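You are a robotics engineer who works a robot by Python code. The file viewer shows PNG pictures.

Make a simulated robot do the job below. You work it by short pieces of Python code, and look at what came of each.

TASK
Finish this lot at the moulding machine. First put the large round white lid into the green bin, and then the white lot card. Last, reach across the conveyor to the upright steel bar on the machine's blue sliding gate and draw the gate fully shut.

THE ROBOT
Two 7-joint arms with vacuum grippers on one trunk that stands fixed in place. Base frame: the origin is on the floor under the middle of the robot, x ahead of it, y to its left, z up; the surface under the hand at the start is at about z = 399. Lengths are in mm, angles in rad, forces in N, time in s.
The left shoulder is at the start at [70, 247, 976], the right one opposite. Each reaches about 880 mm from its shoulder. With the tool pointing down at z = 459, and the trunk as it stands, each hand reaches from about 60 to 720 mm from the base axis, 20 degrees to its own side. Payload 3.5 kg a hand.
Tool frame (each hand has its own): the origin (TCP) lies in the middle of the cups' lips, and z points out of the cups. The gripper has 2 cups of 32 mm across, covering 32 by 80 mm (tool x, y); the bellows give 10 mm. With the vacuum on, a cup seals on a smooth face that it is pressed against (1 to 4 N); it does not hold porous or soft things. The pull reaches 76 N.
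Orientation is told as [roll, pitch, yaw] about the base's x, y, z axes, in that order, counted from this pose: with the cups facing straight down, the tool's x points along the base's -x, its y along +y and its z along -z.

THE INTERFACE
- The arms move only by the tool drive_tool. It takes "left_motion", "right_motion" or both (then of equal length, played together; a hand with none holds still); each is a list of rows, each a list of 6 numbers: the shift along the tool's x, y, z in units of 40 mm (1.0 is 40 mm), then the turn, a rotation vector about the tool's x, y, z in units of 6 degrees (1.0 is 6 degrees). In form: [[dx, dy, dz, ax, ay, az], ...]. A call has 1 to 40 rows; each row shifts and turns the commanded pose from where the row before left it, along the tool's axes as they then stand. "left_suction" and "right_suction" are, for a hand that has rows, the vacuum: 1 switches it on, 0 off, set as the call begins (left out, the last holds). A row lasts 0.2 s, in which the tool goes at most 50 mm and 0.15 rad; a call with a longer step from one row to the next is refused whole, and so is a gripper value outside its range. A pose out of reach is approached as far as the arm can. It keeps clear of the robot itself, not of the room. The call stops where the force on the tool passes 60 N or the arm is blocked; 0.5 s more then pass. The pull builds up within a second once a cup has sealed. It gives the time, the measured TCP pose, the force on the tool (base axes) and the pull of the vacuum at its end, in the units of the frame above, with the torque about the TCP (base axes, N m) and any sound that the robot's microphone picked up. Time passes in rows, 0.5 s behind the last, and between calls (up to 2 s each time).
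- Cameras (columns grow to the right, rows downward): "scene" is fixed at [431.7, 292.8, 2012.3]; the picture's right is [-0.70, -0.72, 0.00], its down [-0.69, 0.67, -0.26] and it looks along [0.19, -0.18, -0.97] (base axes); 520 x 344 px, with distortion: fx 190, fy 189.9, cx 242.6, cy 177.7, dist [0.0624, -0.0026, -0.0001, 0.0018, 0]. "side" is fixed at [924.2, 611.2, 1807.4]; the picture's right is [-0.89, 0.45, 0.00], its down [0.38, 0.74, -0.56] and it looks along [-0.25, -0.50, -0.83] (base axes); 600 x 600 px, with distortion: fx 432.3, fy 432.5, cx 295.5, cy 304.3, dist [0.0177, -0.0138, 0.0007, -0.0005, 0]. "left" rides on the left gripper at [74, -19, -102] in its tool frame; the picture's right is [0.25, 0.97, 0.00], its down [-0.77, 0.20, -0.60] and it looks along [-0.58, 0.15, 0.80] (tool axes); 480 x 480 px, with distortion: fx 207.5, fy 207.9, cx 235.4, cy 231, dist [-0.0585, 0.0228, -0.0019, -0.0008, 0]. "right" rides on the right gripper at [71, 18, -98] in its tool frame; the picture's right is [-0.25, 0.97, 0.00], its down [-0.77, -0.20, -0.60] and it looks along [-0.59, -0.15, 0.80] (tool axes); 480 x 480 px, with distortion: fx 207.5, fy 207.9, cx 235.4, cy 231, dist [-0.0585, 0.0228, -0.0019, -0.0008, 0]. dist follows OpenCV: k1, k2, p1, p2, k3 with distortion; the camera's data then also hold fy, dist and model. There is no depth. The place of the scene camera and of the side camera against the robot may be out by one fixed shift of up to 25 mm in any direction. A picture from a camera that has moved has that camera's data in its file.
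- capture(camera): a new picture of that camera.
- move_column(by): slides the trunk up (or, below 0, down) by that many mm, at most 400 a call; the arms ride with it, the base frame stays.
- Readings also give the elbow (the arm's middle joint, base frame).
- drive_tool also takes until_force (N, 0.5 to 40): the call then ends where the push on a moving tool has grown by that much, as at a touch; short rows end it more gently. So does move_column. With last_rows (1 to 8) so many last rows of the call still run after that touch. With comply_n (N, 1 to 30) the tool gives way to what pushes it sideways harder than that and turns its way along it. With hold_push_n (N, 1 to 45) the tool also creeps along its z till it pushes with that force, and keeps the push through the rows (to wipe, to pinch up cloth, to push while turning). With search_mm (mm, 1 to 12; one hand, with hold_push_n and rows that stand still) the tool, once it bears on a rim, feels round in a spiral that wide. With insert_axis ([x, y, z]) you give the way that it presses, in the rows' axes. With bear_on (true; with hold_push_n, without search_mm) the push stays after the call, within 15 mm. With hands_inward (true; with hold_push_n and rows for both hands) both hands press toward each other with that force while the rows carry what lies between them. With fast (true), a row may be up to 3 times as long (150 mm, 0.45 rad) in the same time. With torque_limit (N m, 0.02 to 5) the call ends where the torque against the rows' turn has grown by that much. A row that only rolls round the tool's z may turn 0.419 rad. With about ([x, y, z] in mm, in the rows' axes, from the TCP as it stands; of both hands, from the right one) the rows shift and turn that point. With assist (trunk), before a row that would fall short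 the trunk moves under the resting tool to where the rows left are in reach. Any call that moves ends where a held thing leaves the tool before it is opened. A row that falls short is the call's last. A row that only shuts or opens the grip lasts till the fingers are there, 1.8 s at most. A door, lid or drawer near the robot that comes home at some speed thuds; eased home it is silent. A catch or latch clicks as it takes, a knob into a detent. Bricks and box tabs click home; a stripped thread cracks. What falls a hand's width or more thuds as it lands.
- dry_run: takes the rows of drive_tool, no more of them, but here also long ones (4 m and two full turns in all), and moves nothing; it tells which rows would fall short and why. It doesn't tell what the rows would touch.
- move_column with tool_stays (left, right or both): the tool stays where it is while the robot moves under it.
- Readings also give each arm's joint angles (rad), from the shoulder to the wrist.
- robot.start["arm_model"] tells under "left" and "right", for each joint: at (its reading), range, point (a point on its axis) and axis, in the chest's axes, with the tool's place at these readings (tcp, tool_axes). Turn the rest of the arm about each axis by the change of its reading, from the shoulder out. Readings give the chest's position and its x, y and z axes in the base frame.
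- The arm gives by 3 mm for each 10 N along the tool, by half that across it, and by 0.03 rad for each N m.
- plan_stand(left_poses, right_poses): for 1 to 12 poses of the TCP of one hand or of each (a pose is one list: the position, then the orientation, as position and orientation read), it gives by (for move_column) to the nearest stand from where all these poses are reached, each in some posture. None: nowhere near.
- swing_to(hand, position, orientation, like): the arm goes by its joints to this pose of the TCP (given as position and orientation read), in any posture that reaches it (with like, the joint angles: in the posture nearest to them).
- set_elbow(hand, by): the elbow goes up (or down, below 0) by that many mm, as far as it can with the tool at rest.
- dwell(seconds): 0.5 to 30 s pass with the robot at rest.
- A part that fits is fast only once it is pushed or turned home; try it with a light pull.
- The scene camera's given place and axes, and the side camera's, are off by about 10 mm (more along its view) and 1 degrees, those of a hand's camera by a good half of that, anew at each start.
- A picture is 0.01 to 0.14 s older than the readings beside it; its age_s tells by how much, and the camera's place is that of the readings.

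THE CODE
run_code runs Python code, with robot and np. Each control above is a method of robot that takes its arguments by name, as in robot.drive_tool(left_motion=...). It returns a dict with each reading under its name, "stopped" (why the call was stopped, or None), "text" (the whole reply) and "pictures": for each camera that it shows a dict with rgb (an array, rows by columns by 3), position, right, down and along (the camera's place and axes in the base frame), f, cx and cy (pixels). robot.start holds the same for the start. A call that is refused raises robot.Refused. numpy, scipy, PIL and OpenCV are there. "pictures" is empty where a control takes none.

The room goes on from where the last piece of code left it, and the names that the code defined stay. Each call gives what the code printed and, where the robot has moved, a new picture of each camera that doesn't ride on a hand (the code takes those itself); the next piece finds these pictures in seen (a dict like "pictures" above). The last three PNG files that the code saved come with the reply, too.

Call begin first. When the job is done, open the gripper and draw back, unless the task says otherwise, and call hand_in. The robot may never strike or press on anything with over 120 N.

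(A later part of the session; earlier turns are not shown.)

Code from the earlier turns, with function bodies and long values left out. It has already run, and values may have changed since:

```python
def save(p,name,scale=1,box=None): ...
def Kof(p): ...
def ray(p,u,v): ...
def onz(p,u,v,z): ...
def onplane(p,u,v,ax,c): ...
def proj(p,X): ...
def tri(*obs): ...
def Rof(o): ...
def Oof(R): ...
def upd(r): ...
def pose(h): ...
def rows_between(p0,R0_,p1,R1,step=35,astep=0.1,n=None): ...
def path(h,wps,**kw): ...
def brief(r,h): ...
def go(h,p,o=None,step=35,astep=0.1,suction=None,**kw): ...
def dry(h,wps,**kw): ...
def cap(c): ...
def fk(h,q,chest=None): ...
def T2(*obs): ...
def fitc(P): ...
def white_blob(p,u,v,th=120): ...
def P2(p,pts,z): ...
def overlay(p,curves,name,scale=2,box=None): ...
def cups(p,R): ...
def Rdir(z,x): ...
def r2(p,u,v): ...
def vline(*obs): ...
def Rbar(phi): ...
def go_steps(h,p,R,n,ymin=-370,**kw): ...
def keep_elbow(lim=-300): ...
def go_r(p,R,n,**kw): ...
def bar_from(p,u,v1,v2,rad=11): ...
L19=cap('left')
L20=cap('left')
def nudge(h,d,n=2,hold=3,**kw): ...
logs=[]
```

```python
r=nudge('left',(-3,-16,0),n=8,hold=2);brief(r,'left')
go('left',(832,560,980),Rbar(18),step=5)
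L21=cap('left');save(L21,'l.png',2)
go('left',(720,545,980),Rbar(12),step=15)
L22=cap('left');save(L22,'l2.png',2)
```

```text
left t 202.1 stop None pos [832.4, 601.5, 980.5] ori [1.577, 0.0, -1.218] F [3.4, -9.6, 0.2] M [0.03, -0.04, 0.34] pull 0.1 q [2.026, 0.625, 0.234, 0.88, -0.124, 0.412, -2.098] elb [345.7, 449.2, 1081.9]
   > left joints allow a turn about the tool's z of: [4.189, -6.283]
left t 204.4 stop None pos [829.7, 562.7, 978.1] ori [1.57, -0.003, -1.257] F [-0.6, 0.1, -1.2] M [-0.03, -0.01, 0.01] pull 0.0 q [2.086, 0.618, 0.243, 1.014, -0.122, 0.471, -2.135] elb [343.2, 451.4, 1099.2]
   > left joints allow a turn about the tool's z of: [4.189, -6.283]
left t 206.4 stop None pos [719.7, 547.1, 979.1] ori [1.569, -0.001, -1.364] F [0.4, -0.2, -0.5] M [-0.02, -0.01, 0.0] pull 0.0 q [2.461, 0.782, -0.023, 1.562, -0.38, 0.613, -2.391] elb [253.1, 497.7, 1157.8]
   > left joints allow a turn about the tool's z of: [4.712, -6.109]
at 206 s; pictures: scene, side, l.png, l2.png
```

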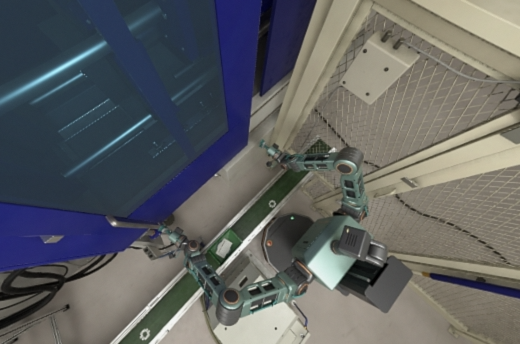

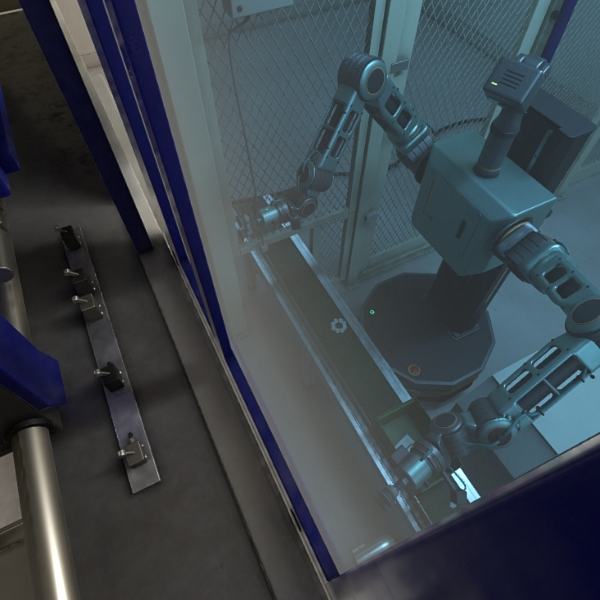

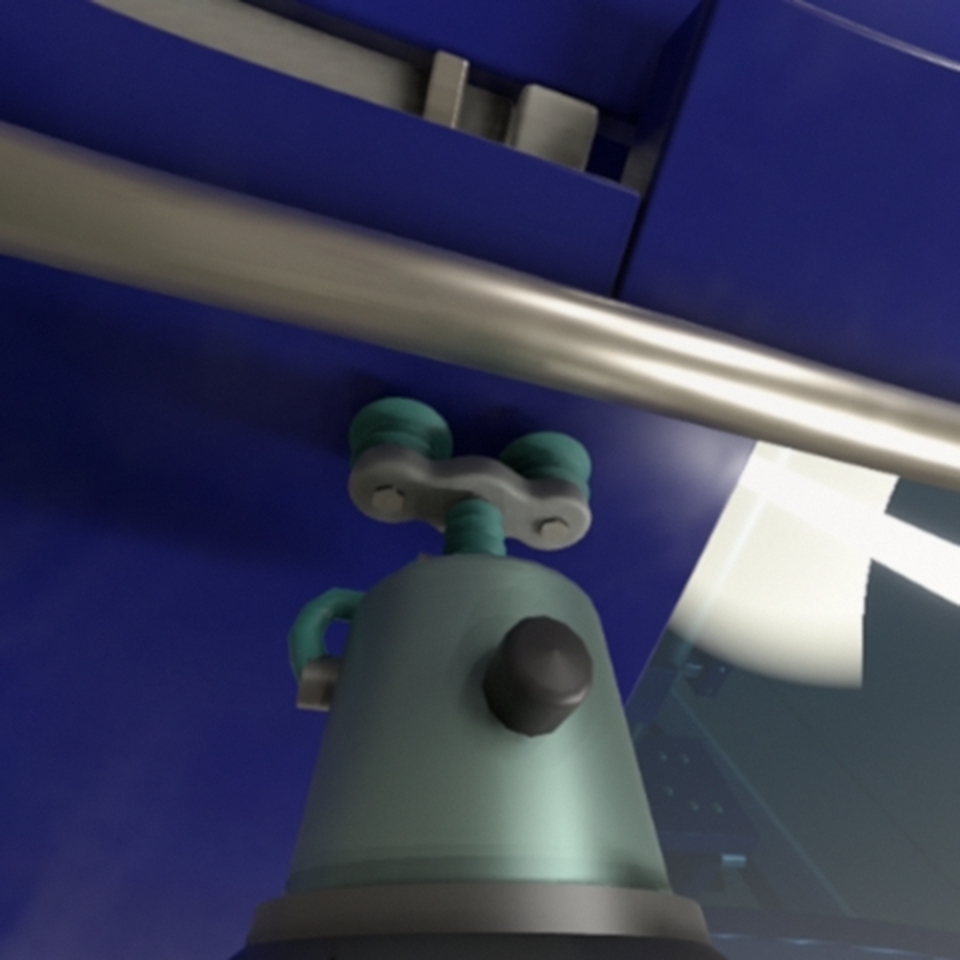

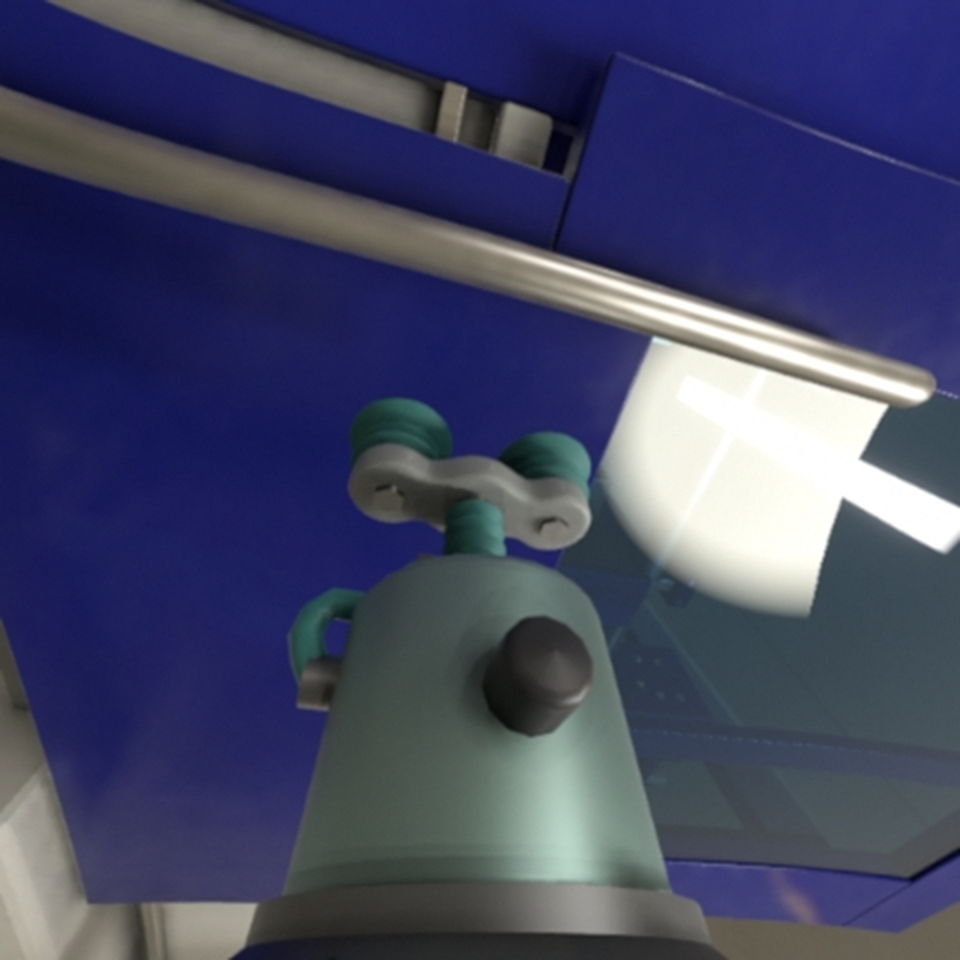

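```python
dry('left',[((700,660,1270),Rbar(15))],step=30)
go('left',(700,660,1270),Rbar(15),step=20)
L23=cap('left');save(L23,'l.png',2)
```

```text
every row is in reach
left t 210.0 stop None pos [699.1, 656.8, 1272.6] ori [1.575, 0.001, -1.311] F [-0.3, 0.3, -0.2] M [-0.02, -0.01, -0.02] pull 0.2 q [2.71, 0.681, -0.012, 0.948, -0.066, -0.122, -2.168] elb [214.1, 471.9, 1220.9]
   > left joints allow a turn about the tool's z of: [4.014, -6.283]
at 210 s; pictures: scene, side, l.png
```

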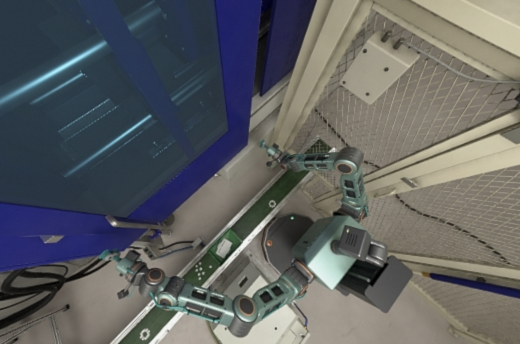

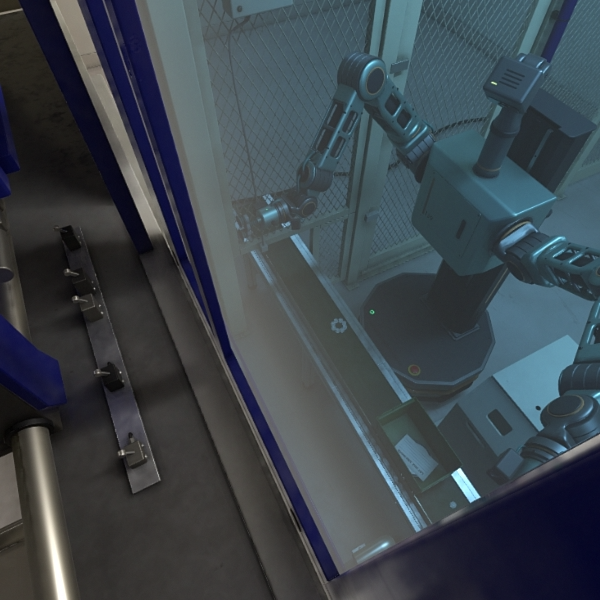

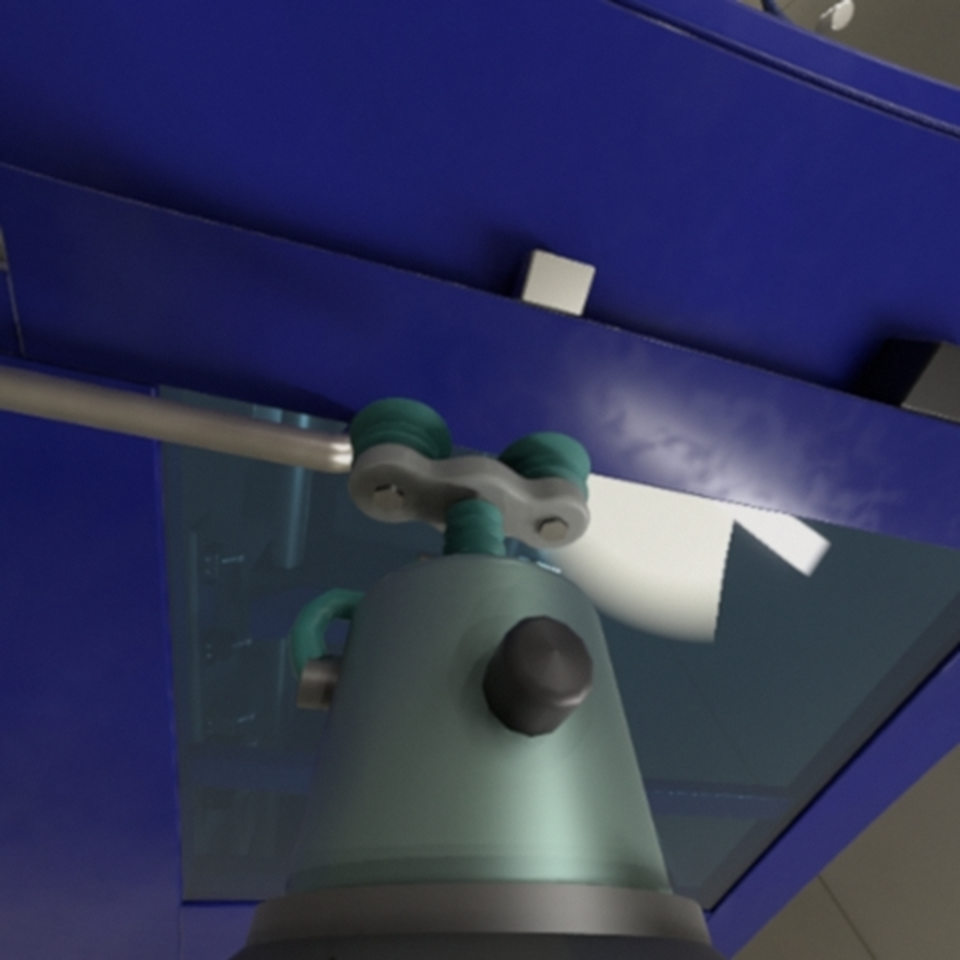

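```python
print(L23['position'], onplane(L23,552/2,308/2,0,862))
save(L23,'l.png',10,(235,105,325,180))
go('left',(640,520,1080),Rbar(5),step=25)
go('left',(560,440,950),Rdir((1,0,-0.6),(0,0,-1)),step=25,astep=0.1)
go('left',(450,430,800),(0,0,0),step=25,astep=0.1)
L24=cap('left');save(L24,'l2.png',2)
```

```text
[ 581.4  703.3 1252.8] [ 862.          709.9898514  1326.07966912]
left t 212.4 stop None pos [639.4, 520.7, 1081.0] ori [1.571, 0.0, -1.478] F [-0.7, -0.6, 0.3] M [0.03, 0.0, -0.01] pull 0.1 q [2.951, 0.813, -0.213, 1.829, -0.314, 0.447, -2.464] elb [143.9, 508.3, 1214.0]
   > left joints allow a turn about the tool's z of: [5.411, -5.411]
left t 216.2 stop None pos [560.1, 441.1, 948.5] ori [0.0, -1.028, -0.004] F [-0.6, 0.6, -0.1] M [-0.05, 0.01, -0.02] pull 0.0 q [2.96, 0.524, -0.375, 2.14, -0.188, 0.248, -0.66] elb [152.8, 436.7, 1273.7]
   > left joints allow a turn about the tool's z of: [2.443, -3.665]
left t 218.8 stop None pos [451.1, 429.7, 799.8] ori [-0.006, -0.005, -0.001] F [-0.6, -0.2, -0.5] M [0.03, 0.02, 0.0] pull 0.0 q [2.567, 0.168, -0.466, 2.014, -0.145, -0.538, -0.405] elb [281.6, 317.3, 1257.2]
   > left joints allow a turn about the tool's z of: [2.793, -3.665]
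at 219 s; pictures: scene, side, l.png, l2.png
```

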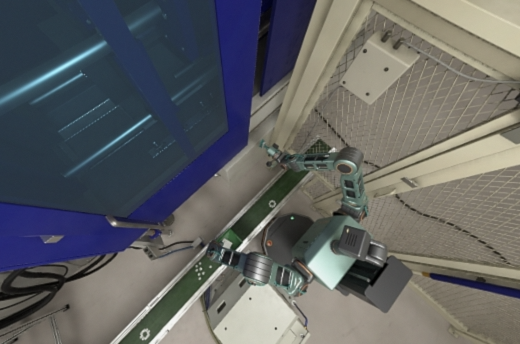

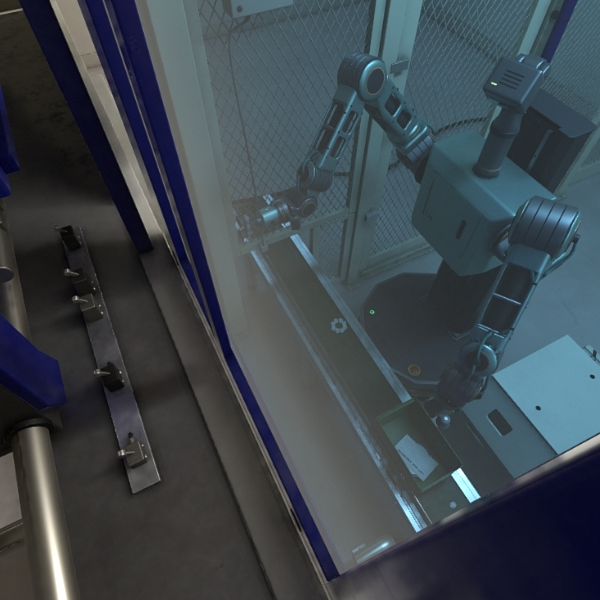

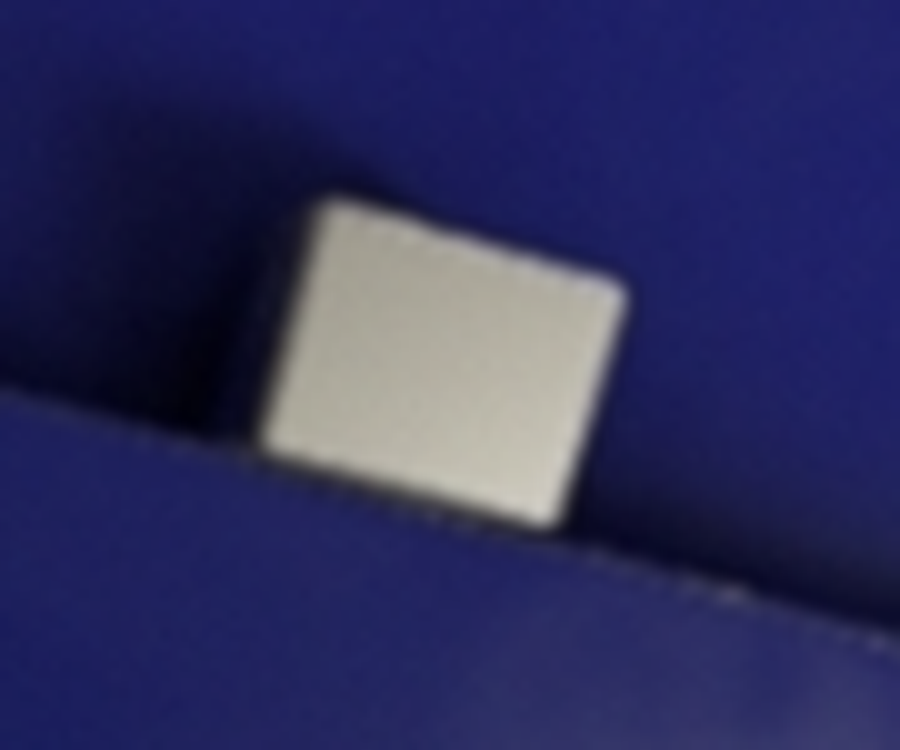

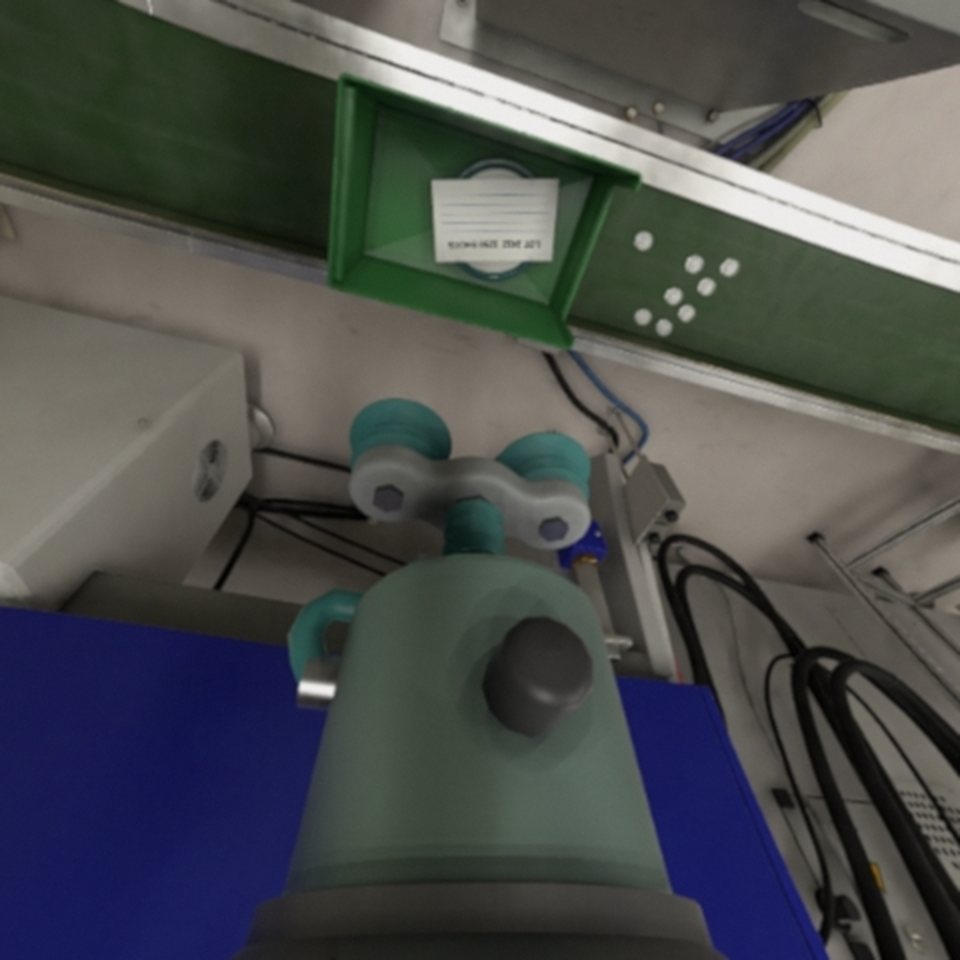

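Request:
hand_in()

```text
Handed in.
```

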